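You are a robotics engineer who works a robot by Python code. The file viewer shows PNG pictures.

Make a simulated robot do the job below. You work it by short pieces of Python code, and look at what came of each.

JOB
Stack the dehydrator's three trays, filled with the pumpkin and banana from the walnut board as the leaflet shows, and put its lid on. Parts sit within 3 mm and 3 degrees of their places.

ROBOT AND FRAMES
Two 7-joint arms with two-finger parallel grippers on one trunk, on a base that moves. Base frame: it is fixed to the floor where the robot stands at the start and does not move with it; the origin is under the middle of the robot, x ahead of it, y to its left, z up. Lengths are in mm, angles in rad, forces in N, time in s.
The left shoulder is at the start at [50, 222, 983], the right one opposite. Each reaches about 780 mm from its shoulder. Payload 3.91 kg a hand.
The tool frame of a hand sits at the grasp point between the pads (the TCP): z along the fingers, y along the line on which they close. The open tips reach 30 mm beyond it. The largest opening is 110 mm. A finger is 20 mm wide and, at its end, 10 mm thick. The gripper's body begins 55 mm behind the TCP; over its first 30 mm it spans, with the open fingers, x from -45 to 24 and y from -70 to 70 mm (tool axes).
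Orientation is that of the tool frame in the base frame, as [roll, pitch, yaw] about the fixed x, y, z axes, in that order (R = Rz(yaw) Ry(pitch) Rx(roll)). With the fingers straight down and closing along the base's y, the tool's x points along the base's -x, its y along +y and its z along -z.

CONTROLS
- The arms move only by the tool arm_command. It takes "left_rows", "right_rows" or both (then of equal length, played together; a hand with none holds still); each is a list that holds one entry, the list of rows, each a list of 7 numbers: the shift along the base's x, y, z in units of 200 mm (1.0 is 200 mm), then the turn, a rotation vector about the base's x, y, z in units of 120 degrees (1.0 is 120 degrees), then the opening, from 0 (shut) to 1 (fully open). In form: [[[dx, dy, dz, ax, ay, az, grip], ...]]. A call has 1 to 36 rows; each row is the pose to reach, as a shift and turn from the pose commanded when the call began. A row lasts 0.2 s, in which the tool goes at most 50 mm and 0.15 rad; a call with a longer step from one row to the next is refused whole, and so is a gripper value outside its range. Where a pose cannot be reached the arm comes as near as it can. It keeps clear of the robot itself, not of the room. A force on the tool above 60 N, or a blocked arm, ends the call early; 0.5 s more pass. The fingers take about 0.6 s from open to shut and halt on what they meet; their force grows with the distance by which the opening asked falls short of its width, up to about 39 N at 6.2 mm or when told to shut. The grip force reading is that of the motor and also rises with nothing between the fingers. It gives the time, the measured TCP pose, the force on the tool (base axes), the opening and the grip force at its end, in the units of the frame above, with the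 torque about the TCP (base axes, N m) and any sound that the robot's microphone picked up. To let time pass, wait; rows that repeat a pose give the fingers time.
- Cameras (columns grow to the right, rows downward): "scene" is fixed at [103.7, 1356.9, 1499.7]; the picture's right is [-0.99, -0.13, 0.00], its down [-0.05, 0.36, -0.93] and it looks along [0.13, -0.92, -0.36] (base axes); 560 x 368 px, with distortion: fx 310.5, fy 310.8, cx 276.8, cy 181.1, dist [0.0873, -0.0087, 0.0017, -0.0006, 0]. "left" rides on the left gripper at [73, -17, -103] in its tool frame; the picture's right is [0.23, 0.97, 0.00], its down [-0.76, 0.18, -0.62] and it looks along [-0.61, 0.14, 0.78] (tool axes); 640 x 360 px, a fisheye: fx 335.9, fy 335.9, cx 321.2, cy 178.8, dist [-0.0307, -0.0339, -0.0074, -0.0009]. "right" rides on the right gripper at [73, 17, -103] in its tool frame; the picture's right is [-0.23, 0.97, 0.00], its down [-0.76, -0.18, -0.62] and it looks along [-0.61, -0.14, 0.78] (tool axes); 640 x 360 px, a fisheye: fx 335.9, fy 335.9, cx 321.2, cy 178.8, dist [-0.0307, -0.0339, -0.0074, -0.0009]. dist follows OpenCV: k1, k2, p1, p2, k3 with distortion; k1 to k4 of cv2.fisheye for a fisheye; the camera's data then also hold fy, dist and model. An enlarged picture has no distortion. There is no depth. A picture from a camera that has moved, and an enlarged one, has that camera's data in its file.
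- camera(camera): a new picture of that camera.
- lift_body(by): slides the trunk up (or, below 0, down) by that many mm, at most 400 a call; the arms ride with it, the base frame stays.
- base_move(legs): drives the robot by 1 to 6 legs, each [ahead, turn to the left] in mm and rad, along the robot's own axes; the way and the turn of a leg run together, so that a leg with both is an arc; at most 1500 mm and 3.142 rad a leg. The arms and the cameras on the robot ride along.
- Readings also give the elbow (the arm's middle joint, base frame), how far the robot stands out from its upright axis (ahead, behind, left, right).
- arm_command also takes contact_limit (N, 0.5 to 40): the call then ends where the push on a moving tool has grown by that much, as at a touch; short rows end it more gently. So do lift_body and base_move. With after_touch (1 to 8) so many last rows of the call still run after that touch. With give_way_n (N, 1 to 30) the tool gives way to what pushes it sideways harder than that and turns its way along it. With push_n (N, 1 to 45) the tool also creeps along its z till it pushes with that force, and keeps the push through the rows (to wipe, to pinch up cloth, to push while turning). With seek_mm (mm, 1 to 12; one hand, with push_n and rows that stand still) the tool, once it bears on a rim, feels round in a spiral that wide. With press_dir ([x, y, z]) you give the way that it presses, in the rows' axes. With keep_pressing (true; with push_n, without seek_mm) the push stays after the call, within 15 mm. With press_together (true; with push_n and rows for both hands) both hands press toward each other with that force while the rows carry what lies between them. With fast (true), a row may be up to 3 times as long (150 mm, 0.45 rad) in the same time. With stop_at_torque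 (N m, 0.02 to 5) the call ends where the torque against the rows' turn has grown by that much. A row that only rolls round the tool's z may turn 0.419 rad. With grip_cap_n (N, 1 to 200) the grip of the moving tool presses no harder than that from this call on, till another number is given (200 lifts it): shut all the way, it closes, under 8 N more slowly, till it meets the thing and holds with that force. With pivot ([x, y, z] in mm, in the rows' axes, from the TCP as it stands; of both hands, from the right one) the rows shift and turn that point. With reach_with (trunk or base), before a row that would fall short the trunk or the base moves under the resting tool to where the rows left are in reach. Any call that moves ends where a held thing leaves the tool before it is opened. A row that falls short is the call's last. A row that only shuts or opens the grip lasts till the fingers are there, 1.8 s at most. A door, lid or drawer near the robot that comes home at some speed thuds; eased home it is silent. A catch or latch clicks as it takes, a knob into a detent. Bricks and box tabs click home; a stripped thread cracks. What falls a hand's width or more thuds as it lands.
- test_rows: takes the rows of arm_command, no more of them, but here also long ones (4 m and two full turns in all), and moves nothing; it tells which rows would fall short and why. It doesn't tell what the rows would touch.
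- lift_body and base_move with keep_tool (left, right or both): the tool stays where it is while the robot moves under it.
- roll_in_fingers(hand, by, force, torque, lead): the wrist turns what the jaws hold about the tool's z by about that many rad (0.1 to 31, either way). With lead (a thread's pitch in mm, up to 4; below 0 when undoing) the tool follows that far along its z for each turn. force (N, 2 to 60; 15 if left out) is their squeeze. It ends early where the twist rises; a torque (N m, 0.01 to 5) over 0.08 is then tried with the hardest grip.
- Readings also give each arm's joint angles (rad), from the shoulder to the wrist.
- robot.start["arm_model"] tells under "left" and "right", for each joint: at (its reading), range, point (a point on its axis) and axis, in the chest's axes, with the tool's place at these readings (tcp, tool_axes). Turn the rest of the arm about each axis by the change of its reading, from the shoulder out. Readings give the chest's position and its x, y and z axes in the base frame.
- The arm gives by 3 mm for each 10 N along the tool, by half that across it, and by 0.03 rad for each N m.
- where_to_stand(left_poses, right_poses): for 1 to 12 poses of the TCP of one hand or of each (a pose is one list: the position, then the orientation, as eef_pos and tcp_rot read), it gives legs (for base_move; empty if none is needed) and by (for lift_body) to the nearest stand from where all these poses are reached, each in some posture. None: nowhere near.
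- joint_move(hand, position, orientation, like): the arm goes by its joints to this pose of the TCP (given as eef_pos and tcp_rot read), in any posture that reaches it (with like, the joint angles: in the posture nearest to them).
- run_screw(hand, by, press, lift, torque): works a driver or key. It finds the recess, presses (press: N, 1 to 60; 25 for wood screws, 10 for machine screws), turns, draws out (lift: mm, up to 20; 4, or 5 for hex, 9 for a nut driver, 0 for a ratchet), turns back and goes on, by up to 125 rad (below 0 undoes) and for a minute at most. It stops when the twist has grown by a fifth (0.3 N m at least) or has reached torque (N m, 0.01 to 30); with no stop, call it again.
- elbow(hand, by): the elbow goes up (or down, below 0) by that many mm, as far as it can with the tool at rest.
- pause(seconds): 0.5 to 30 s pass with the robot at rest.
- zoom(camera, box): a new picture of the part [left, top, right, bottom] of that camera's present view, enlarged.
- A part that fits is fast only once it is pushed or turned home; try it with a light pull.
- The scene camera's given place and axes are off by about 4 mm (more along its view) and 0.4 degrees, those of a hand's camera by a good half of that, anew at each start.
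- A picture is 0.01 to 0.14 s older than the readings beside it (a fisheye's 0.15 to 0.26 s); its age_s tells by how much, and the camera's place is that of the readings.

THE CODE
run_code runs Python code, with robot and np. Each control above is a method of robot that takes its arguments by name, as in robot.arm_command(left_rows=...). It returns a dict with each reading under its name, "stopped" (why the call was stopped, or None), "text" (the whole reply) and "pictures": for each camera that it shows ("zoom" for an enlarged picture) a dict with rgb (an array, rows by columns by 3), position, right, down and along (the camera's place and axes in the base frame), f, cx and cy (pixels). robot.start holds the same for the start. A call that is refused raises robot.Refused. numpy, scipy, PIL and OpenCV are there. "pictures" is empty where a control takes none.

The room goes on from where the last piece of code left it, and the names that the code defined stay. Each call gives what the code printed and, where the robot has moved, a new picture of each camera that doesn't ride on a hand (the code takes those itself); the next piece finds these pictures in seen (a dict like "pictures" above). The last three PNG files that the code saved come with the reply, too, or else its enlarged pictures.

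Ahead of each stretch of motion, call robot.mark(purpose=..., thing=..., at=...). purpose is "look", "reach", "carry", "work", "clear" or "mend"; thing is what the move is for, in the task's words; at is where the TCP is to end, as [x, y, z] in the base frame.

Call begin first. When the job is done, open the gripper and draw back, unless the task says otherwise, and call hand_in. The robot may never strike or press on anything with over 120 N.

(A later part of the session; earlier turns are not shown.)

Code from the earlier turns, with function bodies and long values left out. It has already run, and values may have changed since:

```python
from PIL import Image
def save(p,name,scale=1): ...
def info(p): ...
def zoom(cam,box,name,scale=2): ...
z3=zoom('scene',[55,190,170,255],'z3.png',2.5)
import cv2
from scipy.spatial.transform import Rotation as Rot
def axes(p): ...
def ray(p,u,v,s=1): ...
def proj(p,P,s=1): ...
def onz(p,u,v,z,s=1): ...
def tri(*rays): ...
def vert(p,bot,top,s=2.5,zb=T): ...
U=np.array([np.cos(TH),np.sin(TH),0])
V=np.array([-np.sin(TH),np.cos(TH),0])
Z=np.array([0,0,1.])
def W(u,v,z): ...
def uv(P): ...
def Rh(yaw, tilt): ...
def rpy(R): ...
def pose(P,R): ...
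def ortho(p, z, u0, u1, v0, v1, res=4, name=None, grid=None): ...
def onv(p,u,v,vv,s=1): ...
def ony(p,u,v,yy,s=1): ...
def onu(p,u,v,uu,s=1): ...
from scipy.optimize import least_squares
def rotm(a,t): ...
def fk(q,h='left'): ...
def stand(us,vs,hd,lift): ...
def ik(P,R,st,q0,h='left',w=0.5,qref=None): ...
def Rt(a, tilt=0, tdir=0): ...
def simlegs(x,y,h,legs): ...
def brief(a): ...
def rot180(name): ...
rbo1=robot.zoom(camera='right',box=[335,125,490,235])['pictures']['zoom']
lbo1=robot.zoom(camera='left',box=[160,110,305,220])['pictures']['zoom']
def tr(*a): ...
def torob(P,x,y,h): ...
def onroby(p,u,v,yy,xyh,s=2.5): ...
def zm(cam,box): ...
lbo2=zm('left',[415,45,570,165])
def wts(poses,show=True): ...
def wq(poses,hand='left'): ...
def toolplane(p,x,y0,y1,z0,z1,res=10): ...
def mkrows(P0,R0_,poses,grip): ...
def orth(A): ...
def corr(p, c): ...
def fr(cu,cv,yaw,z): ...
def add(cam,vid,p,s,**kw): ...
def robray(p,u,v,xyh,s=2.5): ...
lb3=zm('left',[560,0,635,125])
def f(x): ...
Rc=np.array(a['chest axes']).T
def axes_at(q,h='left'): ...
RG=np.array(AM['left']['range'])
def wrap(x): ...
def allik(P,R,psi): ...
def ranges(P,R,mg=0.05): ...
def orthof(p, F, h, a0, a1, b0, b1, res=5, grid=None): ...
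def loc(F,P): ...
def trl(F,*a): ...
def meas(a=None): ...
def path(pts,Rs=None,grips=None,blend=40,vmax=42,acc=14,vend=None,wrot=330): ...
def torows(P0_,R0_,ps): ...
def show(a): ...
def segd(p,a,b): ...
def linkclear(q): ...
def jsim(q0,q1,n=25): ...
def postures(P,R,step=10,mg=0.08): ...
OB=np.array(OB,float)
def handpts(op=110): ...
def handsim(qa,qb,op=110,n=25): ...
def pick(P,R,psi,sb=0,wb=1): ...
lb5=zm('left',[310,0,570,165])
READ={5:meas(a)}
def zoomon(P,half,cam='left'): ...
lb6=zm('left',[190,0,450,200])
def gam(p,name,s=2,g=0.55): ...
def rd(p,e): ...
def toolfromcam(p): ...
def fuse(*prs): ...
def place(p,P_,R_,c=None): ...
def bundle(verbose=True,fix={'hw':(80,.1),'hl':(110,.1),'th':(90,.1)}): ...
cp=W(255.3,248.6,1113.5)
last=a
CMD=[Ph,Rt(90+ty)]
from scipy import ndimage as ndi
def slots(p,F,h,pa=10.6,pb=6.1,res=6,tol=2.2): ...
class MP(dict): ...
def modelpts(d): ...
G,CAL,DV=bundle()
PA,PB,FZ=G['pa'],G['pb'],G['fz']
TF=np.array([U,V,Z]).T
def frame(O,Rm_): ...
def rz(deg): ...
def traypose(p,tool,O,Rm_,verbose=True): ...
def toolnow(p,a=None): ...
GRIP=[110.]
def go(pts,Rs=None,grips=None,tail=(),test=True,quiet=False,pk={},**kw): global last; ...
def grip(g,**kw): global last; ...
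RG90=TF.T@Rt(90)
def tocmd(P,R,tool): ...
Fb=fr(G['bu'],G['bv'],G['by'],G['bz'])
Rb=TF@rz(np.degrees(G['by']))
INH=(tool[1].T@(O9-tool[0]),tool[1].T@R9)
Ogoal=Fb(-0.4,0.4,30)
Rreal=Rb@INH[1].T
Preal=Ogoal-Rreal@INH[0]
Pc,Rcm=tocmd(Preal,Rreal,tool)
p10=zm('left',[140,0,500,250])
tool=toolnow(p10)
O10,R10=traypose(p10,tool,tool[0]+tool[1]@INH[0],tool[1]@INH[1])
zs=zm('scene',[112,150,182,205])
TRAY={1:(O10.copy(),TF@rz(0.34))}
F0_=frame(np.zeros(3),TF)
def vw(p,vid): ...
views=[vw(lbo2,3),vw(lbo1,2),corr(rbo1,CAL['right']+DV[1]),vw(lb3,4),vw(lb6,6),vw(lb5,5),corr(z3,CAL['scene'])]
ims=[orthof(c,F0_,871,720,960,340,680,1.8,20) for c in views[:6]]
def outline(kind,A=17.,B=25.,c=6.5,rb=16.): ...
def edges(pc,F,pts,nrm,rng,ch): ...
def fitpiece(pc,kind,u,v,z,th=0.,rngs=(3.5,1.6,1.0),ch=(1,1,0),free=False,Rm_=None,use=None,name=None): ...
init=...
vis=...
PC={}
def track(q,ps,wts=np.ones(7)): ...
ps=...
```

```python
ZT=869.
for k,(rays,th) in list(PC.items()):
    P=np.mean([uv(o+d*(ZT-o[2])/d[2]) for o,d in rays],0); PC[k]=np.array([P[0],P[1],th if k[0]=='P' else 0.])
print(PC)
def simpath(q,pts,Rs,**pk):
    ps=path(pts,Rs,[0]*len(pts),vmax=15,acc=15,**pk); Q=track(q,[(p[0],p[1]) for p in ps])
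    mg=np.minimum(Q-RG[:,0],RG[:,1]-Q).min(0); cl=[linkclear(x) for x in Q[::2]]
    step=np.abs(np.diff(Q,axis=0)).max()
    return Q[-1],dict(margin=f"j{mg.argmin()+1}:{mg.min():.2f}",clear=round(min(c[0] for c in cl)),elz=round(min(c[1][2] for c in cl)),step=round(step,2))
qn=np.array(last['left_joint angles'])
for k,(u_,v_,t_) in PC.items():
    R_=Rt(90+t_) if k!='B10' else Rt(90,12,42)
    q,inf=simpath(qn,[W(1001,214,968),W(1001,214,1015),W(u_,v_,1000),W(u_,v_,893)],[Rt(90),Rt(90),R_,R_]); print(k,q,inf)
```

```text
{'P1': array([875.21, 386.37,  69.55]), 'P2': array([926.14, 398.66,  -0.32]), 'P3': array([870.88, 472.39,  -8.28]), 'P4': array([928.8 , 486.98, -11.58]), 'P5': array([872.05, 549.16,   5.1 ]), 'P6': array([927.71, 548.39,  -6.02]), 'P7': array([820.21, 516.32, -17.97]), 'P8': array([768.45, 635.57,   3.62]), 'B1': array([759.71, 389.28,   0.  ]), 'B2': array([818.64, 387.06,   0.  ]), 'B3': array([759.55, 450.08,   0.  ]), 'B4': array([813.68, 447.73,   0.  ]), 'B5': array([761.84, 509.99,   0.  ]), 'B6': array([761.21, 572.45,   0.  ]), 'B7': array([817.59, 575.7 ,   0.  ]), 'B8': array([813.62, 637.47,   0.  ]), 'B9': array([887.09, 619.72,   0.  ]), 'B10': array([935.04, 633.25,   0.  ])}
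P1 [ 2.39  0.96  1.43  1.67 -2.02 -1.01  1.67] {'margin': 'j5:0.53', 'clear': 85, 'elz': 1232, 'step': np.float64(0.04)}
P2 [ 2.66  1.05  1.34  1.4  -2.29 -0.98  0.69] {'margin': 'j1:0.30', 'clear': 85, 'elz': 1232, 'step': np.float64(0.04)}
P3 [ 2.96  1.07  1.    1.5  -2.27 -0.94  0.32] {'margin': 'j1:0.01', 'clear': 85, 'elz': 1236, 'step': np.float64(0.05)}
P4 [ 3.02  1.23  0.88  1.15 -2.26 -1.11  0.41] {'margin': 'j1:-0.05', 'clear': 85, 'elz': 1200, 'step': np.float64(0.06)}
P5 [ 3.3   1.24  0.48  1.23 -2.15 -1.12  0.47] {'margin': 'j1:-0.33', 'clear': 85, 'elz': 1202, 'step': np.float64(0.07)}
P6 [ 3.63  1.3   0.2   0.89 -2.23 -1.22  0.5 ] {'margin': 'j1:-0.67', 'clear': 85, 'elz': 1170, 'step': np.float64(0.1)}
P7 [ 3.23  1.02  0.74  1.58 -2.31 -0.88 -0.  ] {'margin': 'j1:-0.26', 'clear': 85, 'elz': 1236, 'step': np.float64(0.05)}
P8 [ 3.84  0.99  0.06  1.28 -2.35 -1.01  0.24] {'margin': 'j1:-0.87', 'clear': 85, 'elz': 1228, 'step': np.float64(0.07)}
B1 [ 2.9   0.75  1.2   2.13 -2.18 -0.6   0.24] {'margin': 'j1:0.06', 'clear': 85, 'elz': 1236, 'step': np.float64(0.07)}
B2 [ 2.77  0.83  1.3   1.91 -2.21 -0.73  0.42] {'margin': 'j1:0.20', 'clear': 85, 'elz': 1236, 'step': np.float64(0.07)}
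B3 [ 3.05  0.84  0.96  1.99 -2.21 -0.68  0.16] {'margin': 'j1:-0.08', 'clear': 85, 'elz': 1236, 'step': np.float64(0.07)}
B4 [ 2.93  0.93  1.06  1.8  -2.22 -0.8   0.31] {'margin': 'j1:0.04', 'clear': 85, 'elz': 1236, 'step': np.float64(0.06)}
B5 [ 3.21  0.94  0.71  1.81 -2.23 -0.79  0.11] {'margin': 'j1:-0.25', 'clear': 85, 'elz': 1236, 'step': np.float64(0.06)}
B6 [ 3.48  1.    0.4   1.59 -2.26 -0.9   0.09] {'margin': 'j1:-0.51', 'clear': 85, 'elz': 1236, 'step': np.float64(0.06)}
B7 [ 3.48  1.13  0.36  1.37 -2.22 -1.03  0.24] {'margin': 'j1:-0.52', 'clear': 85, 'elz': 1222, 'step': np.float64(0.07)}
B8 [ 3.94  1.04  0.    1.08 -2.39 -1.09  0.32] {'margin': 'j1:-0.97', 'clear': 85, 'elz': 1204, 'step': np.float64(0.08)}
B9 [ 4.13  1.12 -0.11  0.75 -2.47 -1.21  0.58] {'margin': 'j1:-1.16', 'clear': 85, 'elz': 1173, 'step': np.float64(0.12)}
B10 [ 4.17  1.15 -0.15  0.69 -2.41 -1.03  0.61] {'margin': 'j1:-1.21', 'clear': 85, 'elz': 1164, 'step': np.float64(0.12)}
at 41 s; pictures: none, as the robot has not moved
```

```python
for psi in (-80,-90,-100,-110):
    qs=pick(W(1001,214,1015),Rt(90),psi); print('psi',psi,qs,np.round(linkclear(qs)[1]))
    for k in ('P1','P4','P6','P7','P8','B1','B6','B8','B9','B10'):
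        u_,v_,t_=PC[k]; R_=Rt(90+t_) if k!='B10' else Rt(90,12,42)
        q,inf=simpath(qs,[W(1001,214,1015),W(u_,v_,1000),W(u_,v_,893)],[Rt(90),R_,R_]); print('  ',k,q,inf)
    for k,P in dict(farR=W(1049,142,965),farL=W(1049,286,965),nearR=W(954,142,965),farM3=W(1049,214,1060)).items():
        q,inf=simpath(qs,[W(1001,214,1015),np.r_[P[:2],max(P[2]+1,1015)],P],[Rt(90)]*3); print('  ',k,q,inf)
```

```text
psi -80 [ 1.92  0.82  1.37  1.05 -1.81 -1.63  1.08] [ 738.   97. 1182.]
   P1 [ 1.84  0.98  1.59  1.67 -1.7  -1.31  1.57] {'margin': 'j6:0.38', 'clear': 69, 'elz': 1155, 'step': np.float64(0.05)}
   P4 [ 2.2   1.36  1.27  1.15 -1.82 -1.34  0.29] {'margin': 'j6:0.36', 'clear': 75, 'elz': 1144, 'step': np.float64(0.05)}
   P6 [ 2.42  1.6   0.8   0.89 -1.6  -1.49  0.4 ] {'margin': 'j6:0.19', 'clear': 75, 'elz': 1105, 'step': np.float64(0.08)}
   P7 [ 2.24  1.32  1.19  1.58 -1.73 -1.31 -0.23] {'margin': 'j6:0.38', 'clear': 74, 'elz': 1156, 'step': np.float64(0.06)}
   P8 [ 2.28  1.79  0.78  1.28 -1.4  -1.62  0.04] {'margin': 'j6:0.10', 'clear': 74, 'elz': 1074, 'step': np.float64(0.06)}
   B1 [ 2.01  0.89  1.5   2.13 -1.66 -1.19 -0.03] {'margin': 'j6:0.38', 'clear': 54, 'elz': 1183, 'step': np.float64(0.08)}
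   B6 [ 2.31  1.51  0.98  1.59 -1.61 -1.43 -0.12] {'margin': 'j6:0.26', 'clear': 72, 'elz': 1124, 'step': np.float64(0.06)}
   B8 [ 2.27  1.83  0.72  1.08 -1.34 -1.64  0.15] {'margin': 'j6:0.08', 'clear': 74, 'elz': 1067, 'step': np.float64(0.06)}
   B9 [ 2.22  1.89  0.59  0.75 -1.18 -1.66  0.46] {'margin': 'j6:0.08', 'clear': 75, 'elz': 1066, 'step': np.float64(0.1)}
   B10 [ 2.21  1.88  0.62  0.69 -1.13 -1.44  0.52] {'margin': 'j6:0.29', 'clear': 75, 'elz': 1069, 'step': np.float64(0.1)}
   farR [ 1.78  0.98  1.54  0.54 -1.75 -1.6   1.46] {'margin': 'j6:0.35', 'clear': 75, 'elz': 1147, 'step': np.float64(0.1)}
   farL [ 1.94  1.18  1.42  0.61 -1.8  -1.57  1.17] {'margin': 'j6:0.35', 'clear': 78, 'elz': 1152, 'step': np.float64(0.08)}
   nearR [ 1.77  0.55  1.54  1.35 -1.75 -1.53  1.09] {'margin': 'j6:0.38', 'clear': 10, 'elz': 1165, 'step': np.float64(0.05)}
   farM3 [ 2.21  1.11  1.13  0.37 -1.81 -1.77  1.42] {'margin': 'j6:0.24', 'clear': 78, 'elz': 1183, 'step': np.float64(0.18)}
psi -90 [ 1.8   0.84  1.31  1.05 -1.66 -1.72  1.07] [ 742.   94. 1160.]
   P1 [ 1.7   0.97  1.63  1.67 -1.62 -1.4   1.56] {'margin': 'j6:0.29', 'clear': 63, 'elz': 1132, 'step': np.float64(0.05)}
   P4 [ 1.98  1.37  1.41  1.15 -1.75 -1.38  0.28] {'margin': 'j6:0.28', 'clear': 69, 'elz': 1133, 'step': np.float64(0.05)}
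   P6 [ 2.16  1.6   1.09  0.89 -1.62 -1.48  0.4 ] {'margin': 'j6:0.19', 'clear': 70, 'elz': 1107, 'step': np.float64(0.05)}
   P7 [ 1.98  1.33  1.37  1.58 -1.67 -1.37 -0.24] {'margin': 'j6:0.29', 'clear': 67, 'elz': 1138, 'step': np.float64(0.06)}
   P8 [ 2.06  1.76  1.08  1.28 -1.48 -1.56  0.03] {'margin': 'j6:0.15', 'clear': 68, 'elz': 1089, 'step': np.float64(0.05)}
   B1 [ 1.79  0.9   1.59  2.13 -1.58 -1.34 -0.04] {'margin': 'j6:0.29', 'clear': 41, 'elz': 1150, 'step': np.float64(0.08)}
   B6 [ 2.04  1.52  1.22  1.59 -1.59 -1.45 -0.12] {'margin': 'j6:0.23', 'clear': 65, 'elz': 1119, 'step': np.float64(0.06)}
   B8 [ 2.07  1.79  1.02  1.08 -1.45 -1.58  0.14] {'margin': 'j6:0.13', 'clear': 68, 'elz': 1084, 'step': np.float64(0.05)}
   B9 [ 2.07  1.85  0.89  0.75 -1.34 -1.6   0.44] {'margin': 'j6:0.13', 'clear': 69, 'elz': 1080, 'step': np.float64(0.06)}
   B10 [ 2.07  1.83  0.92  0.69 -1.29 -1.38  0.5 ] {'margin': 'j6:0.29', 'clear': 70, 'elz': 1082, 'step': np.float64(0.06)}
   farR [ 1.7   0.98  1.45  0.54 -1.6  -1.64  1.46] {'margin': 'j6:0.29', 'clear': 69, 'elz': 1138, 'step': np.float64(0.1)}
   farL [ 1.81  1.19  1.38  0.61 -1.65 -1.62  1.17] {'margin': 'j6:0.29', 'clear': 73, 'elz': 1141, 'step': np.float64(0.08)}
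   nearR [ 1.64  0.56  1.47  1.35 -1.62 -1.65  1.07] {'margin': 'j6:0.28', 'clear': -3, 'elz': 1135, 'step': np.float64(0.05)}
   farM3 [ 2.15  1.13  1.03  0.37 -1.65 -1.8   1.41] {'margin': 'j6:0.21', 'clear': 73, 'elz': 1162, 'step': np.float64(0.18)}
psi -100 [ 1.67  0.86  1.26  1.05 -1.51 -1.81  1.07] [ 746.   96. 1138.]
   P1 [ 1.55  0.97  1.68  1.67 -1.55 -1.49  1.56] {'margin': 'j6:0.19', 'clear': 62, 'elz': 1109, 'step': np.float64(0.05)}
   P4 [ 1.77  1.37  1.55  1.15 -1.68 -1.43  0.27] {'margin': 'j6:0.20', 'clear': 68, 'elz': 1122, 'step': np.float64(0.05)}
   P6 [ 1.94  1.59  1.31  0.89 -1.64 -1.48  0.4 ] {'margin': 'j6:0.18', 'clear': 69, 'elz': 1109, 'step': np.float64(0.05)}
   P7 [ 1.74  1.34  1.54  1.58 -1.61 -1.43 -0.25] {'margin': 'j6:0.18', 'clear': 66, 'elz': 1123, 'step': np.float64(0.07)}
   P8 [ 1.86  1.74  1.33  1.28 -1.54 -1.52  0.03] {'margin': 'j6:0.17', 'clear': 67, 'elz': 1100, 'step': np.float64(0.05)}
   B1 [ 1.56  0.89  1.69  2.13 -1.51 -1.48 -0.04] {'margin': 'j6:0.16', 'clear': 41, 'elz': 1110, 'step': np.float64(0.08)}
   B6 [ 1.81  1.52  1.44  1.59 -1.58 -1.46 -0.12] {'margin': 'j6:0.18', 'clear': 64, 'elz': 1115, 'step': np.float64(0.06)}
   B8 [ 1.88  1.77  1.28  1.08 -1.52 -1.53  0.14] {'margin': 'j6:0.17', 'clear': 67, 'elz': 1095, 'step': np.float64(0.05)}
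   B9 [ 1.93  1.82  1.15  0.75 -1.46 -1.56  0.43] {'margin': 'j6:0.16', 'clear': 68, 'elz': 1091, 'step': np.float64(0.05)}
   B10 [ 1.93  1.81  1.17  0.69 -1.41 -1.34  0.49] {'margin': 'j6:0.20', 'clear': 68, 'elz': 1092, 'step': np.float64(0.06)}
   farR [ 1.62  0.99  1.36  0.54 -1.44 -1.68  1.46] {'margin': 'j6:0.20', 'clear': 68, 'elz': 1129, 'step': np.float64(0.1)}
   farL [ 1.68  1.2   1.35  0.61 -1.49 -1.67  1.17] {'margin': 'j6:0.20', 'clear': 72, 'elz': 1130, 'step': np.float64(0.08)}
   nearR [ 1.51  0.57  1.4   1.35 -1.48 -1.76  1.08] {'margin': 'j6:0.18', 'clear': -3, 'elz': 1106, 'step': np.float64(0.05)}
   farM3 [ 2.09  1.14  0.92  0.37 -1.49 -1.83  1.41] {'margin': 'j6:0.17', 'clear': 72, 'elz': 1141, 'step': np.float64(0.18)}
psi -110 [ 1.55  0.89  1.2   1.05 -1.36 -1.9   1.08] [ 750.  102. 1117.]
   P1 [ 1.4   0.95  1.72  1.67 -1.47 -1.58  1.56] {'margin': 'j6:0.09', 'clear': 67, 'elz': 1085, 'step': np.float64(0.05)}
   P4 [ 1.56  1.37  1.69  1.15 -1.61 -1.47  0.27] {'margin': 'j6:0.10', 'clear': 72, 'elz': 1108, 'step': np.float64(0.05)}
   P6 [ 1.75  1.59  1.52  0.89 -1.65 -1.47  0.4 ] {'margin': 'j6:0.10', 'clear': 72, 'elz': 1110, 'step': np.float64(0.05)}
   P7 [ 1.51  1.34  1.72  1.58 -1.56 -1.49 -0.25] {'margin': 'j6:0.06', 'clear': 70, 'elz': 1096, 'step': np.float64(0.07)}
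   P8 [ 1.67  1.74  1.56  1.28 -1.58 -1.49  0.03] {'margin': 'j6:0.07', 'clear': 71, 'elz': 1100, 'step': np.float64(0.05)}
   B1 [ 1.33  0.86  1.77  2.13 -1.43 -1.63 -0.02] {'margin': 'j6:0.01', 'clear': 52, 'elz': 1068, 'step': np.float64(0.08)}
   B6 [ 1.59  1.52  1.65  1.59 -1.57 -1.47 -0.12] {'margin': 'j6:0.06', 'clear': 69, 'elz': 1095, 'step': np.float64(0.06)}
   B8 [ 1.7   1.77  1.51  1.08 -1.58 -1.5   0.14] {'margin': 'j6:0.08', 'clear': 71, 'elz': 1103, 'step': np.float64(0.05)}
   B9 [ 1.78  1.81  1.39  0.75 -1.55 -1.52  0.43] {'margin': 'j6:0.10', 'clear': 72, 'elz': 1100, 'step': np.float64(0.05)}
   B10 [ 1.79  1.8   1.4   0.69 -1.5  -1.31  0.49] {'margin': 'j6:0.11', 'clear': 72, 'elz': 1100, 'step': np.float64(0.06)}
   farR [ 1.55  1.    1.26  0.54 -1.28 -1.73  1.47] {'margin': 'j6:0.11', 'clear': 71, 'elz': 1118, 'step': np.float64(0.1)}
   farL [ 1.55  1.21  1.32  0.61 -1.34 -1.72  1.17] {'margin': 'j6:0.11', 'clear': 75, 'elz': 1118, 'step': np.float64(0.08)}
   nearR [ 1.39  0.59  1.33  1.35 -1.34 -1.87  1.09] {'margin': 'j6:0.07', 'clear': 10, 'elz': 1078, 'step': np.float64(0.05)}
   farM3 [ 2.03  1.16  0.8   0.37 -1.32 -1.86  1.42] {'margin': 'j6:0.11', 'clear': 75, 'elz': 1120, 'step': np.float64(0.18)}
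at 41 s; pictures: none, as the robot has not moved
```

```python
STACK=[956.6]; SPARE=[914.]
def boxes(): return dict(stack=([921,102,850],[1083,325,STACK[0]]),spare=([702,-77,850],[868,148,SPARE[0]]),hopper=([735,215,850],[800,280,935]),block=([715,695,850],[850,735,938]),wall=([1116,-500,850],[1300,900,2000]))
def boxd(H,b): return np.linalg.norm(np.maximum(np.maximum(np.array(b[0])-H,H-np.array(b[1])),0),axis=1).min()
def precheck(ps):
    Q=track(last['left_joint angles'],[(p[0],p[1]) for p in ps]); mg=np.minimum(Q-RG[:,0],RG[:,1]-Q).min(0)
    lc=min(linkclear(q)[0] for q in Q); d={}
    for P,R,g in ps:
        H=uv(P+handpts(g)[8:]@R.T)
        for k,b in boxes().items(): d[k]=min(d.get(k,1e9),boxd(H,b))
        d['leaflet']=min(d.get('leaflet',1e9),np.linalg.norm(uv(P+handpts(g)@R.T)[:,None]-OB[None],axis=2).min())
    k=min(d,key=d.get); s=f"rows {len(ps)} j{mg.argmin()+1} margin {mg.min():.2f} links {lc:.0f} hand {k} {d[k]:.0f}"
    if mg.min()<0.03 or lc<18 or d[k]<6: raise RuntimeError(s)
    return s
def go(pts,Rs=None,grips=None,head=(),tail=(),quiet=False,pk={},dry=False,**kw):
    global last
    n=len(pts); Rs=Rs or [CMD[1]]*n; g0=head[-1] if len(head) else GRIP[0]; grips=grips or [g0]*n
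    ps=[(CMD[0],CMD[1],g) for g in head]+path([CMD[0]]+list(pts),[CMD[1]]+list(Rs),[g0]+list(grips),**pk)
    for g in tail: ps.append((ps[-1][0],ps[-1][1],g))
    s=precheck([(P,R,max(g,14)) for P,R,g in ps]); rows=torows(CMD[0],CMD[1],ps)
    t=robot.test_rows(left_rows=[rows])['text']
    if 'every row is in reach' not in t: raise RuntimeError(t)
    if dry: print(s); print(np.array([np.r_[uv(p[0]),p[2]] for p in ps])); return
    a=robot.arm_command(left_rows=[rows],**kw); last=a
    if a['stopped']: CMD[:]=meas(a)
    else: CMD[:]=[ps[-1][0],ps[-1][1]]
    GRIP[0]=ps[-1][2]
    if not quiet: print(' ',s); show(a)
    return a
def show(a):
    P,R=meas(a); yaw=np.degrees(np.arctan2(-R[:,0]@V,-R[:,0]@U))
    print(f"t={a['t']} stop={a['stopped']} tcp={uv(P)} yaw={yaw:.2f} lean={np.degrees(uv(R[:,2])[:2])} F={uv(a['left_ft_force'])} open={a['left_opening']} gf={a['left_finger_force']} q={np.array(a['left_joint angles'])} el={np.round(uv(a['left_elbow']))} cz={a['chest position'][2]}")
    extra=[x for x in a['text'].split('\n') if not x.startswith(('t:','left_','right_','trunk travel','robot x','stands out','chest ','stops so far','left joints allow','stopped in'))]
    if extra: print('   ',extra)
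CMD[:]=[Pc.copy(),Rcm]; CMD[0][2]=967.8
u_,v_,t_=PC['P1']; c0=uv(CMD[0]); R_=Rt(90+t_)
robot.mark(purpose='clear',thing='first tray',at=list(map(float,CMD[0]+Z*45)))
a=go([CMD[0]+Z*0.01],head=[24],dry=True)
a=go([CMD[0]+Z*52,W(u_+8,v_-8,1012),W(u_,v_,938)],[CMD[1],R_,R_],[26,43,43],head=[24],pk=dict(blend=[22,55],vmax=40,acc=11),dry=True)
```

```text
rows 2 j5 margin 0.54 links 85 hand stack 11
[[1000.49  214.29  967.8    24.  ]
 [1000.49  214.29  967.81   24.  ]]
rows 19 j5 margin 0.52 links 85 hand stack 11
[[1000.49  214.29  967.8    24.  ]
 [1000.49  214.29  972.88   24.2 ]
 [1000.49  214.29  988.12   24.78]
 [ 999.4   215.81 1012.67   25.89]
 [ 990.65  228.06 1019.15   27.43]
 [ 980.56  242.17 1018.47   28.89]
 [ 970.47  256.29 1017.8    30.35]
 [ 960.38  270.4  1017.13   31.81]
 [ 950.29  284.52 1016.46   33.28]
 [ 940.2   298.64 1015.79   34.74]
 [ 930.11  312.75 1015.12   36.2 ]
 [ 920.02  326.87 1014.45   37.66]
 [ 909.93  340.99 1013.78   39.13]
 [ 899.83  355.1  1013.11   40.59]
 [ 889.47  369.37 1007.17   42.01]
 [ 881.01  380.16  982.55   42.86]
 [ 877.38  384.19  958.09   43.  ]
 [ 875.75  385.82  943.02   43.  ]
 [ 875.21  386.37  938.     43.  ]]
at 41 s; pictures: scene
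```

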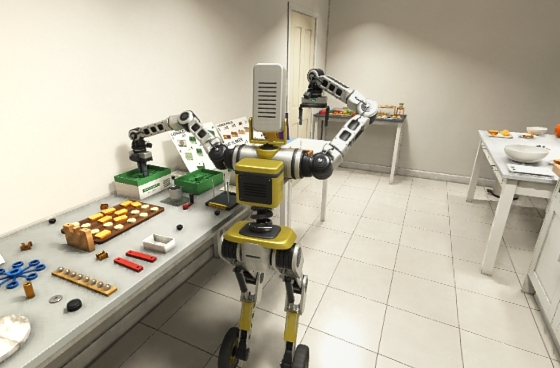

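```python
_path=path
def path(pts,Rs,grips,**pk):
    ps=_path(pts,Rs,list(range(len(pts))),**pk)
    return [(P,R,grips[int(np.clip(np.ceil(i-0.08),1,len(pts)-1))]) for P,R,i in ps]
robot.mark(purpose='clear',thing='first tray',at=list(map(float,CMD[0])))
grip(24)
robot.mark(purpose='reach',thing='pumpkin piece',at=list(map(float,W(u_,v_,893))))
a=go([CMD[0]+Z*52,W(u_+8,v_-8,1012),W(u_,v_,938)],[CMD[1],R_,R_],[24,43,43],pk=dict(blend=[22,55],vmax=42,acc=11),grip_cap_n=5)
HIST=[]
def look(box=[200,20,440,230]):
    p=zm('left',box); t=toolnow(p); HIST.append(t[0]-CMD[0]); print('  tool-cmd',uv(t[0]-CMD[0]),np.degrees(uv(Rot.from_matrix(t[1]@CMD[1].T).as_rotvec()))); return p,t
p,tool=look(); save(p,'a.png',1.5)
ims=[]; print(fitpiece(place(p,*tool),'P',u_,v_,ZT,t_,free=True,name=ims)); print(fitpiece(place(p,*tool),'P',u_,v_,ZT,t_,name=ims)); Image.fromarray(np.hstack(ims)).save('b.png')
```

```text
t=41.3 stop=None tcp=[999.97 213.93 967.7 ] yaw=90.31 lean=[-0.15 -0.  ] F=[-0.13 -0.57 -0.4 ] open=23.7 gf=0.0 q=[ 2.28  0.83  1.69  1.1  -2.33 -1.26  1.22] el=[ 737.  129. 1232.] cz=1113.0
  rows 17 j5 margin 0.52 links 85 hand stack 17
t=45.0 stop=None tcp=[874.08 385.24 938.9 ] yaw=159.53 lean=[-0.05 -0.14] F=[-0.32  0.   -0.4 ] open=42.4 gf=0.2 q=[ 2.4   0.88  1.32  1.68 -2.06 -1.13  1.68] el=[ 738.  160. 1244.] cz=1112.7
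  tool-cmd [-0.92 -1.27 -0.07] [-0.17  0.05 -0.04]
(np.float64(874.2459527179585), np.float64(384.8951615730985), np.float64(69.5950078907756), {'n': 58, 'of': 58, 'rms': 0.09, 'grow': array([-0.16, -0.35])})
(np.float64(874.245461406612), np.float64(384.9039133480931), np.float64(69.6554533951997), {'n': 58, 'of': 58, 'rms': 0.09, 'grow': array([-0.15, -0.3 ])})
at 45 s; pictures: scene, a.png, b.png
```

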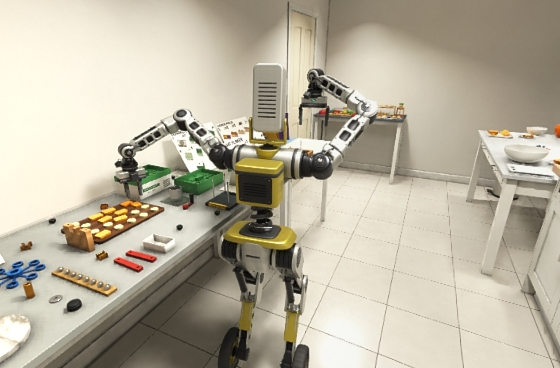

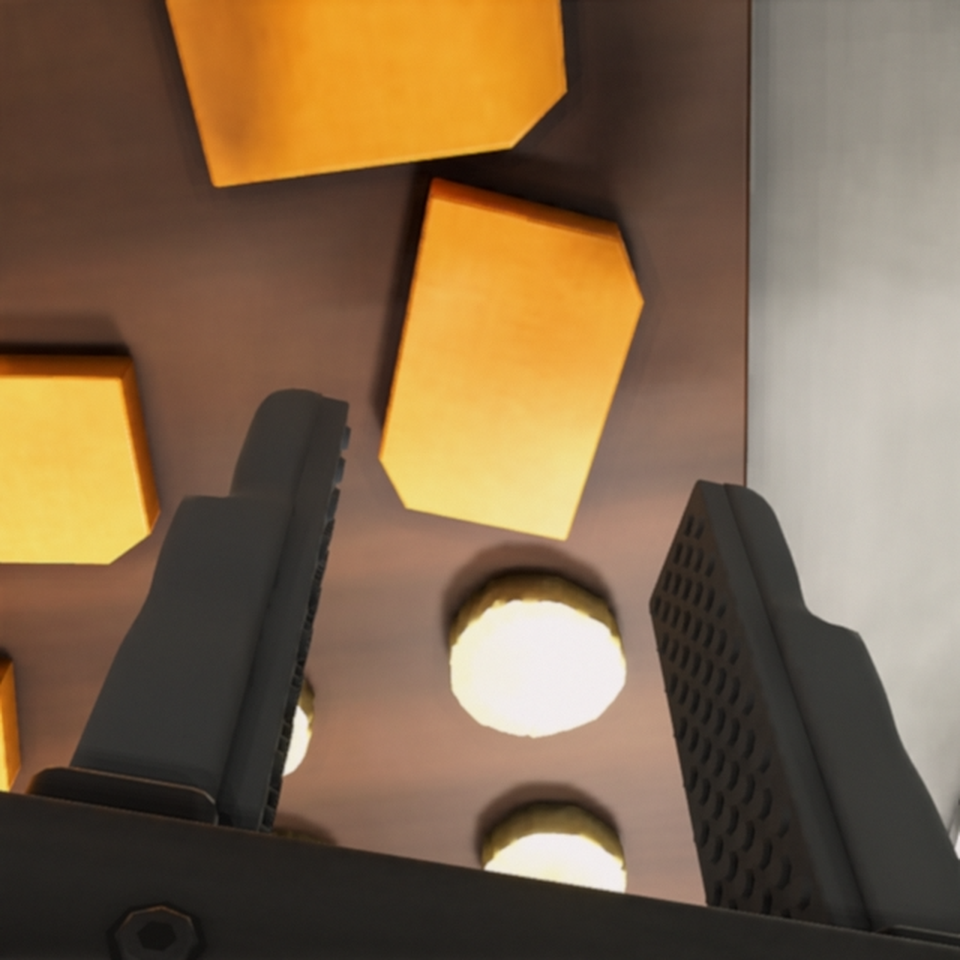

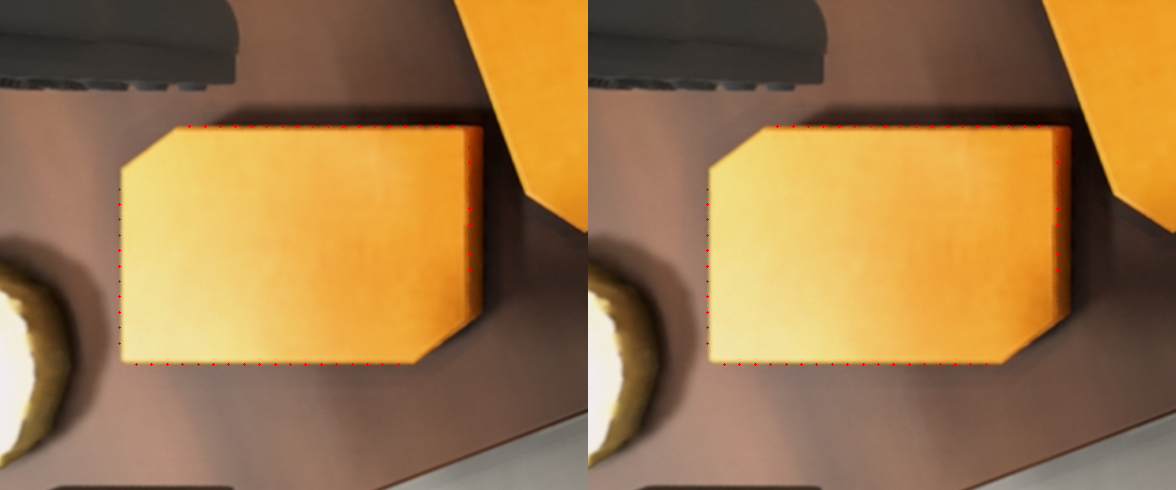

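```python
ZT=868.2; ZB=859.8
pu,pv,pt,inf=fitpiece(place(p,*tool),'P',u_,v_,ZT,t_); print(pu,pv,pt,inf)
Pg,Rg=tocmd(W(pu,pv,ZB+33.3),Rt(90+pt),tool)
a=go([Pg+Z*14,Pg],[Rg,Rg],tail=[0],pk=dict(vmax=16,acc=9),grip_cap_n=5)
p,tool=look(); save(p,'a.png',1.5)
ims=[]; print(fitpiece(place(p,*tool),'P',pu,pv,ZT,pt,free=True,name=ims)); Image.fromarray(np.hstack(ims)).save('b.png')
zs=zm('scene',[112,180,162,225]); save(zs,'c.png',2)
```

```text
873.9087687333172 384.9196484930556 69.62232403158148 {'n': 58, 'of': 58, 'rms': 0.09, 'grow': array([-0.07, -0.18])}
  rows 6 j1 margin 0.57 links 85 hand stack 36
t=47.3 stop=None tcp=[874.72 386.18 894.3 ] yaw=159.53 lean=[-0.03 -0.09] F=[ 0.19 -0.26 -0.2 ] open=33.7 gf=4.0 q=[ 2.4   0.95  1.42  1.67 -2.03 -1.01  1.67] el=[ 751.  171. 1230.] cz=1112.7
  tool-cmd [0.9  0.01 0.73] [-0.26  0.02 -0.17]
(np.float64(873.4571091453173), np.float64(386.77836375103493), np.float64(70.96049376767215), {'n': 50, 'of': 58, 'rms': 0.17, 'grow': array([-0.28,  0.37])})
at 47 s; pictures: scene, a.png, b.png, c.png
```

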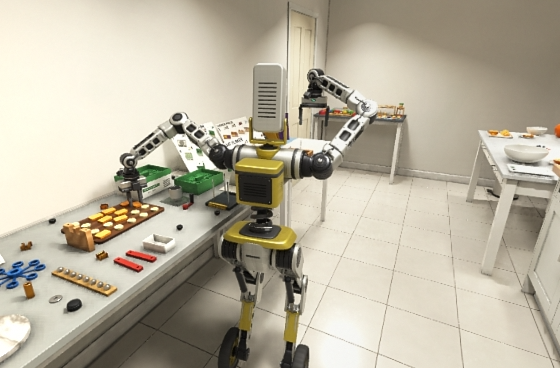

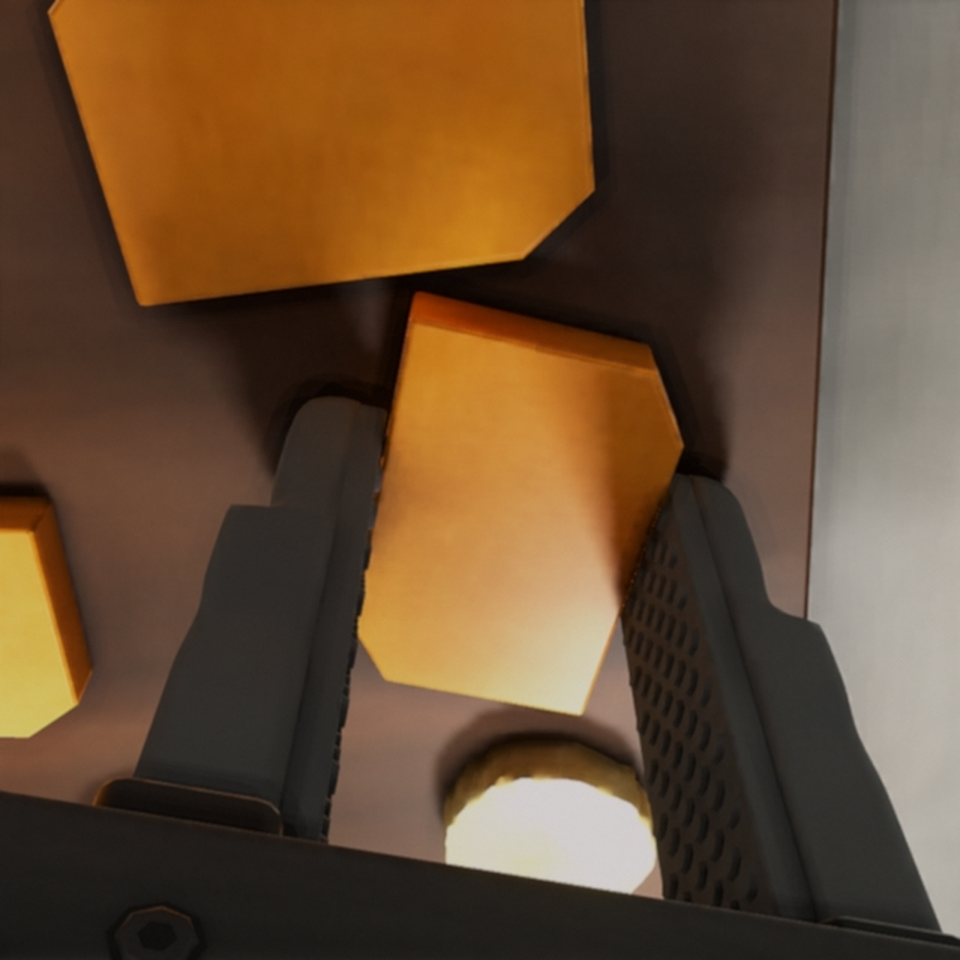

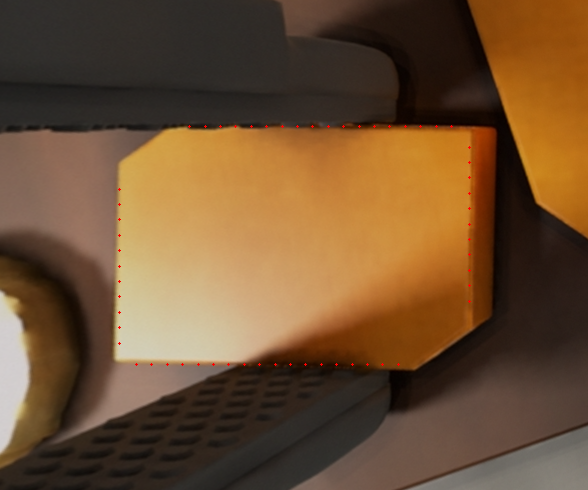

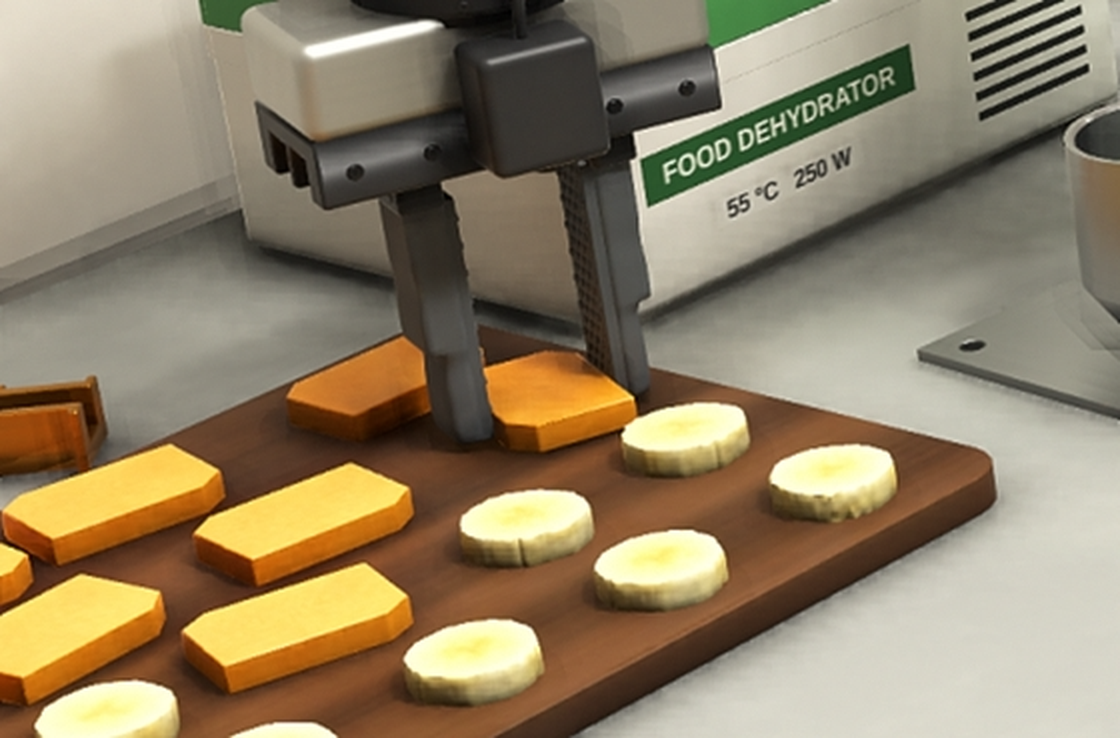

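```python
def fit6(pc,kind,O,Rm_,ch=(1,1,0),rngs=(2.5,1.5,1.0,0.8),use=None,prior=(0,0,0,0,0,0),name=None,A=17.,B=25.,rb=16.):
    """6-dof fit of the top face's outline; prior: weights on the change of x,y,z (per mm) and rx,ry,rz (per rad) in the piece's axes"""
    pts,nrm=outline(kind,A=A,B=B,c=7,rb=rb)
    if kind=='P':
        for s_ in (1,-1):
            for t in (0.3,0.5,0.7): pts=np.r_[pts,[s_*np.array([A-6*t,B-8+8*t])]]; nrm=np.r_[nrm,[s_*np.array([0.8,0.6])]]
    if use is not None: k=use(pts,nrm); pts=pts[k]; nrm=nrm[k]
    O0,R0_=O.copy(),Rm_.copy(); o=np.array(pc['position']); x=np.zeros(6)
    for rng in rngs:
        off,st=edges(pc,frame(O,Rm_),pts,nrm,rng,ch); ok=st>max(0.15*np.median(st),0.3)
        E=O+np.c_[pts+nrm*off[:,None],np.zeros(len(pts))]@Rm_.T; D=E-o
        def f(x):
            O_=O0+R0_@x[:3]; R_=R0_@Rot.from_rotvec(x[3:]).as_matrix(); t=((O_-o)@R_[:,2])/(D@R_[:,2]); L=(o+D*t[:,None]-O_)@R_
            return np.r_[((L[:,:2]-pts)*nrm).sum(1)[ok],(np.array(prior)+1e-3)*x]
        s=least_squares(f,x,loss='soft_l1' if rng>2 else 'cauchy',f_scale=0.25,x_scale=[1,1,1,.03,.03,.03]); x=s.x
        O=O0+R0_@x[:3]; Rm_=R0_@Rot.from_rotvec(x[3:]).as_matrix()
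    res=s.fun[:-6]; inl=np.abs(res)<0.5
    if name is not None:
        im=orthof(pc,frame(O,Rm_),0,-30,30,-38,38,7)
        for a_,b_ in pts: cv2.circle(im,(int((38-b_)*7),int((30-a_)*7)),1,(255,0,0),-1)
        name.append(im)
    return O,Rm_,f"n={inl.sum()}/{len(pts)} rms={np.sqrt(np.mean(res[inl]**2)):.2f}"
def intool(O,Rm_,tool): 
    return tool[1].T@(O-tool[0]), np.degrees(Rot.from_matrix(RG90@tool[1].T@Rm_).as_rotvec())
ims=[]
O,Rp,inf=fit6(place(p,*tool),'P',W(pu,pv,ZT),TF@rz(pt),name=ims); print(uv(O),inf,intool(O,Rp,tool))
p2,tool=look()
O,Rp,inf=fit6(place(p2,*tool),'P',W(pu,pv,ZT),TF@rz(pt),name=ims); print(uv(O),inf,intool(O,Rp,tool))
u2,v2,t2=PC['P2']; O2,R2,inf=fit6(place(p2,*tool),'P',W(u2,v2,ZT),TF@rz(t2),name=ims,prior=(0,0,0,1000,1000,0)); print('P2',uv(O2),inf)
Image.fromarray(np.hstack(ims)).save('b.png'); save(p2,'a.png',1.5)
```

```text
[872.61 386.82 866.37] n=56/64 rms=0.21 (array([-3.16,  0.48, 27.53]), array([ 3.03, -0.58,  0.94]))
  tool-cmd [0.9  0.01 0.73] [-0.26  0.02 -0.17]
[872.55 386.85 866.39] n=54/64 rms=0.22 (array([-3.23,  0.47, 27.51]), array([2.59, 0.22, 0.8 ]))
P2 [925.83 398.01 870.12] n=38/64 rms=0.02
at 47 s; pictures: b.png, a.png
```

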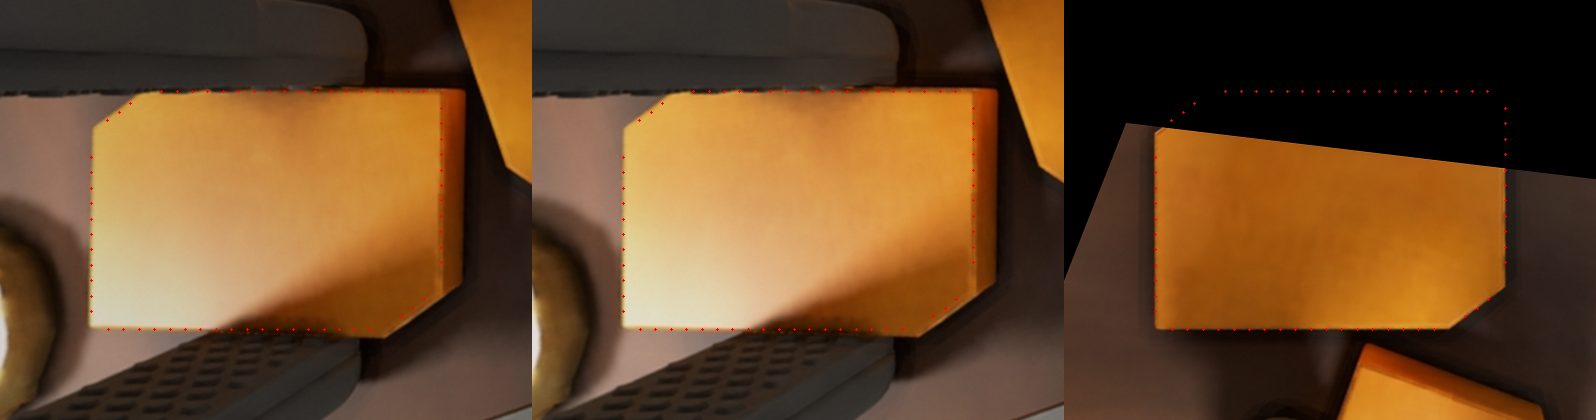

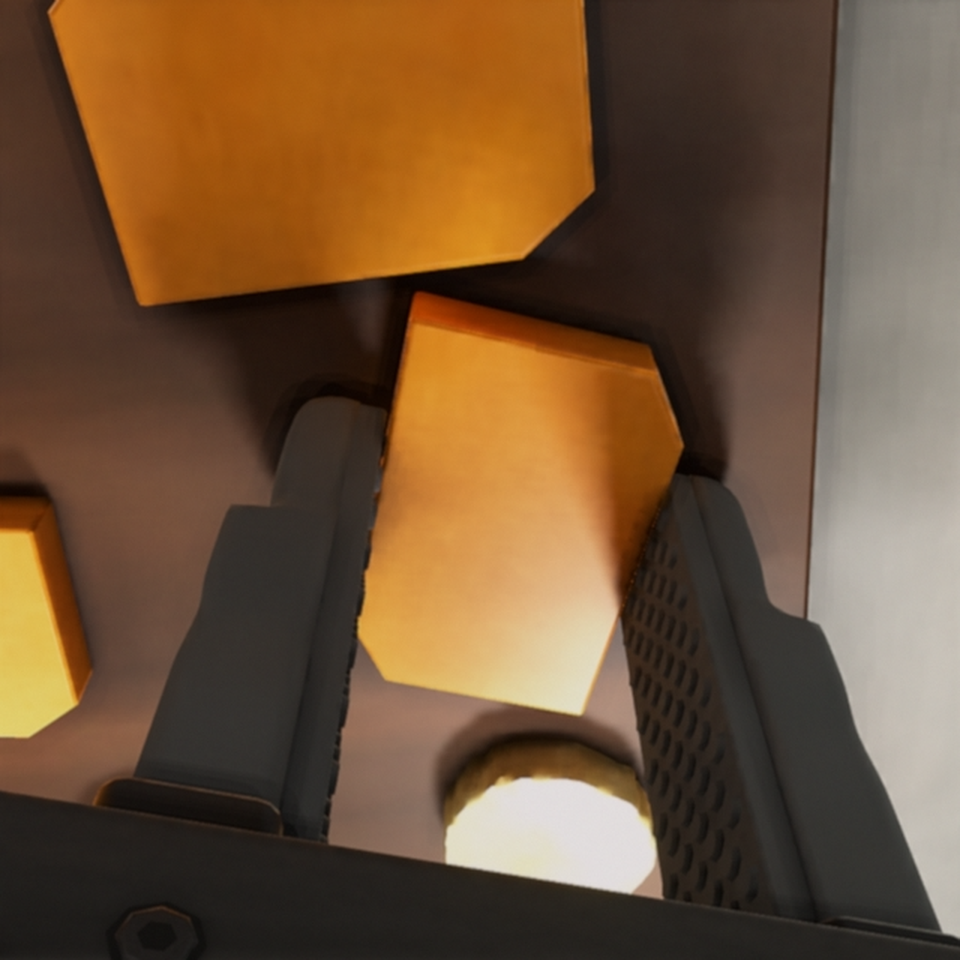

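```python
def useP(pts,nrm): return ~(((nrm[:,0]>0.9)&(pts[:,1]>-13))|((nrm[:,0]<-0.9)&(pts[:,1]<9)))
ims=[]
for pr in ((0,0,0,0,0,0),(0,0,0,1000,1000,0)):
    O,Rp,inf=fit6(place(p2,*tool),'P',W(pu,pv,ZT),TF@rz(pt),name=ims,use=useP,prior=pr); print(uv(O),inf,intool(O,Rp,tool))
Image.fromarray(np.hstack(ims)).save('b.png')
```

```text
[874.4  386.76 869.95] n=35/40 rms=0.11 (array([-1.46, -0.08, 23.95]), array([-0.49, -0.27,  0.13]))
[874.12 386.8  869.36] n=36/40 rms=0.14 (array([-1.74, -0.03, 24.54]), array([ 0.06, -0.07,  0.31]))
at 47 s; pictures: b.png
```

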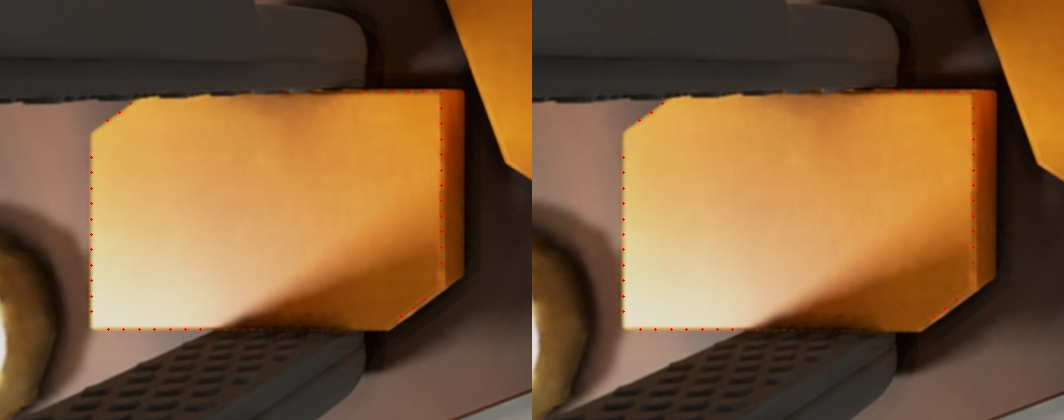

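```python
CA,CB=47.3,71.7
def cell(n,i,j,h=0):
    O,R=TRAY[n]; return O+R@np.array([i*CA,j*CB,FZ+h])
HELD=np.array([-1.6,0,24.3])
Rc1=TRAY[1][1]@RG90; Ph=cell(1,-1,-1); Ph[2]=TRAY[1][0][2]+42
robot.mark(purpose='carry',thing='pumpkin piece',at=list(map(float,cell(1,-1,-1,33.5))))
c0=uv(CMD[0]); h=uv(Ph)
a=go([W(c0[0],c0[1],1012),W(h[0],h[1],1012),Ph],[CMD[1],Rc1,Rc1],pk=dict(blend=[45,30],vmax=42,acc=11))
pT=zm('left',[140,0,500,250]); tool=toolnow(pT); print(uv(tool[0]-CMD[0])); save(pT,'a.png',1.5)
Ot,Rtr=traypose(pT,tool,*TRAY[1])
p2=zm('left',[260,70,400,190]); ims=[]
O,Rp,inf=fit6(place(p2,*tool),'P',tool[0]+tool[1]@HELD,tool[1]@RG90.T,name=ims,use=useP,ch=(2,0,-1)); print(inf,intool(O,Rp,tool))
Image.fromarray(np.hstack(ims)).save('b.png')
```

```text
rows 18 j1 margin 0.56 links 85 hand stack 40
t=51.2 stop=None tcp=[954.53 139.58 999.5 ] yaw=90.14 lean=[0.09 0.  ] F=[-0.89 -0.5   0.5 ] open=33.7 gf=3.9 q=[ 2.24  0.55  1.72  1.32 -2.27 -1.27  1.26] el=[ 685.   71. 1263.] cz=1114.9
[ 0.1  -1.57  0.44]
  tray n=138 rms=0.15px O=[1002.1   218.18  953.86] rot(deg u,v,z)=[ 0.11  0.11 -0.01]
n=40/40 rms=0.08 (array([-0.33, -0.24, 22.38]), array([-0.63, -0.07,  0.06]))
at 51 s; pictures: scene, a.png, b.png
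```

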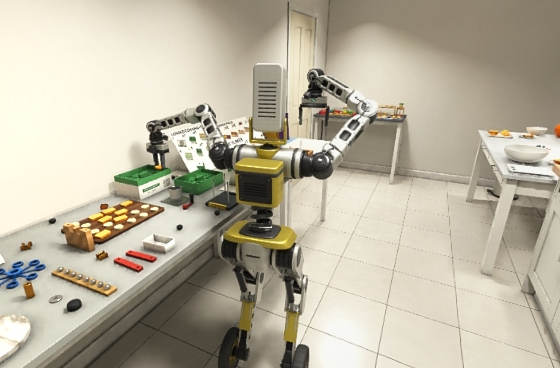

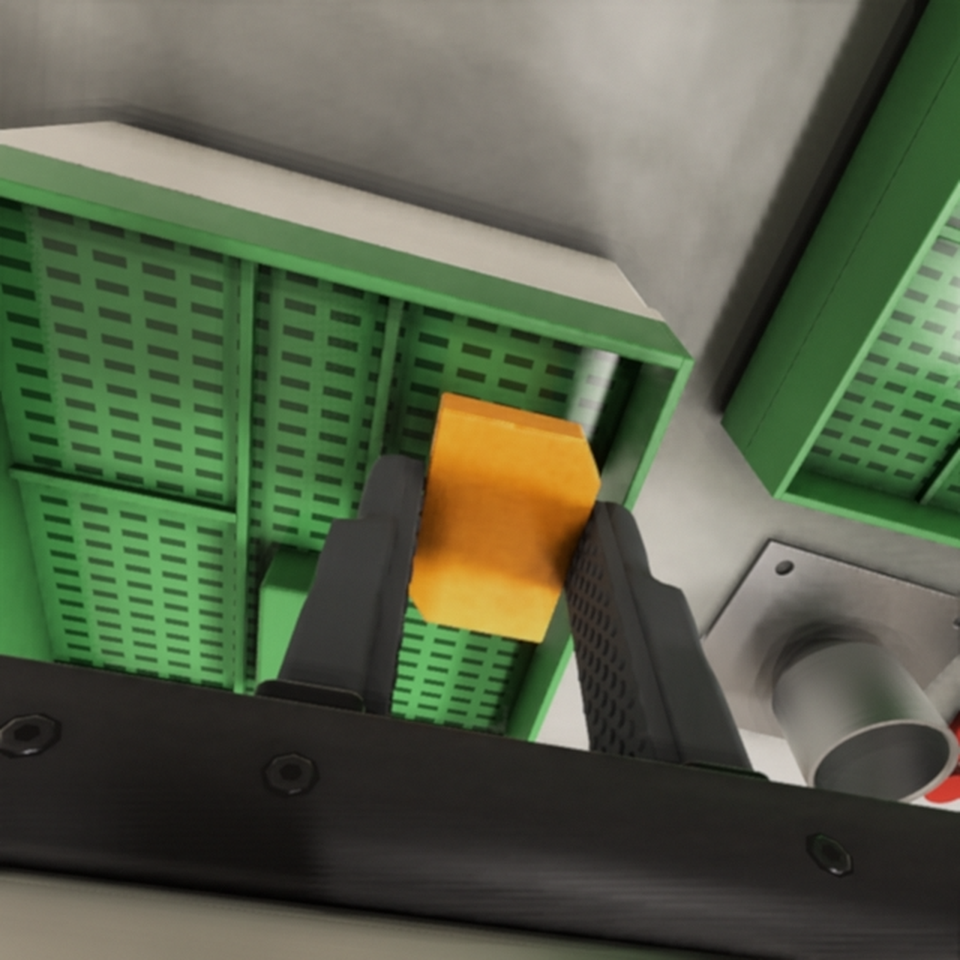

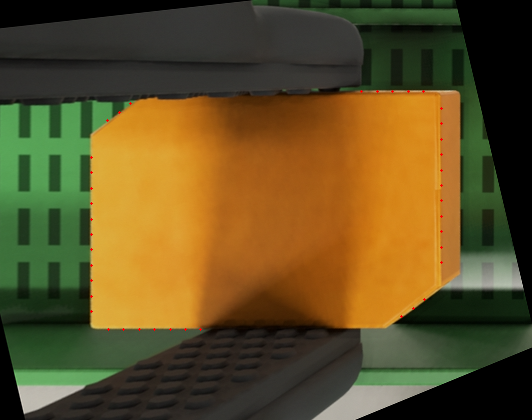

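```python
def traylines(pc,O,Rm_,im,s=1):
    F=frame(O,Rm_); L=[]
    for sa in (1,-1):
        L+=[(F(sa*80,-110,0),F(sa*80,110,0)),(F(-80,sa*110,0),F(80,sa*110,0)),(F(sa*16.65,-107,-21.7),F(sa*16.65,107,-21.7))]
        for sb in (1,-1): L.append((F(sa*18,sb*35.8,-21.7),F(sa*77,sb*35.8,-21.7)))
    for a_,b_ in L:
        P=np.linspace(a_,b_,int(np.linalg.norm(b_-a_)/4)); P=P[(P-pc['position'])@pc['along']>10]
        for x,y in proj(pc,P,s): 
            if abs(x)<5000 and abs(y)<5000: cv2.circle(im,(int(round(x)),int(round(y))),1,(255,0,0),-1)
    return im
def up(p,s): return cv2.resize(np.asarray(p['rgb']).astype(np.uint8),None,fx=s,fy=s,interpolation=cv2.INTER_CUBIC)
pc=place(pT,*tool)
Image.fromarray(traylines(pc,*TRAY[1],up(pT,2),2)).save('a.png')
Ot2,Rt2=traypose(pT,tool,Ot-V*6.07,Rtr)
Image.fromarray(traylines(pc,Ot2,Rt2,up(pT,2),2)).save('b.png')
Image.fromarray(traylines(pc,Ot,Rtr,up(pT,2),2)).save('c.png')
print(uv(toolfromcam(pT)[0]),uv(meas()[0]),uv(CMD[0]),uv(cp+Rc@fk(last['left_joint angles'])[0]))
```

```text
tray n=136 rms=0.10px O=[1002.11  212.1   953.86] rot(deg u,v,z)=[ 0.11  0.13 -0.01]
[954.07 140.59 998.54] [954.53 139.58 999.5 ] [954.2  141.65 998.58] [954.37 141.05 998.16]
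at 51 s; pictures: a.png, b.png, c.png
```

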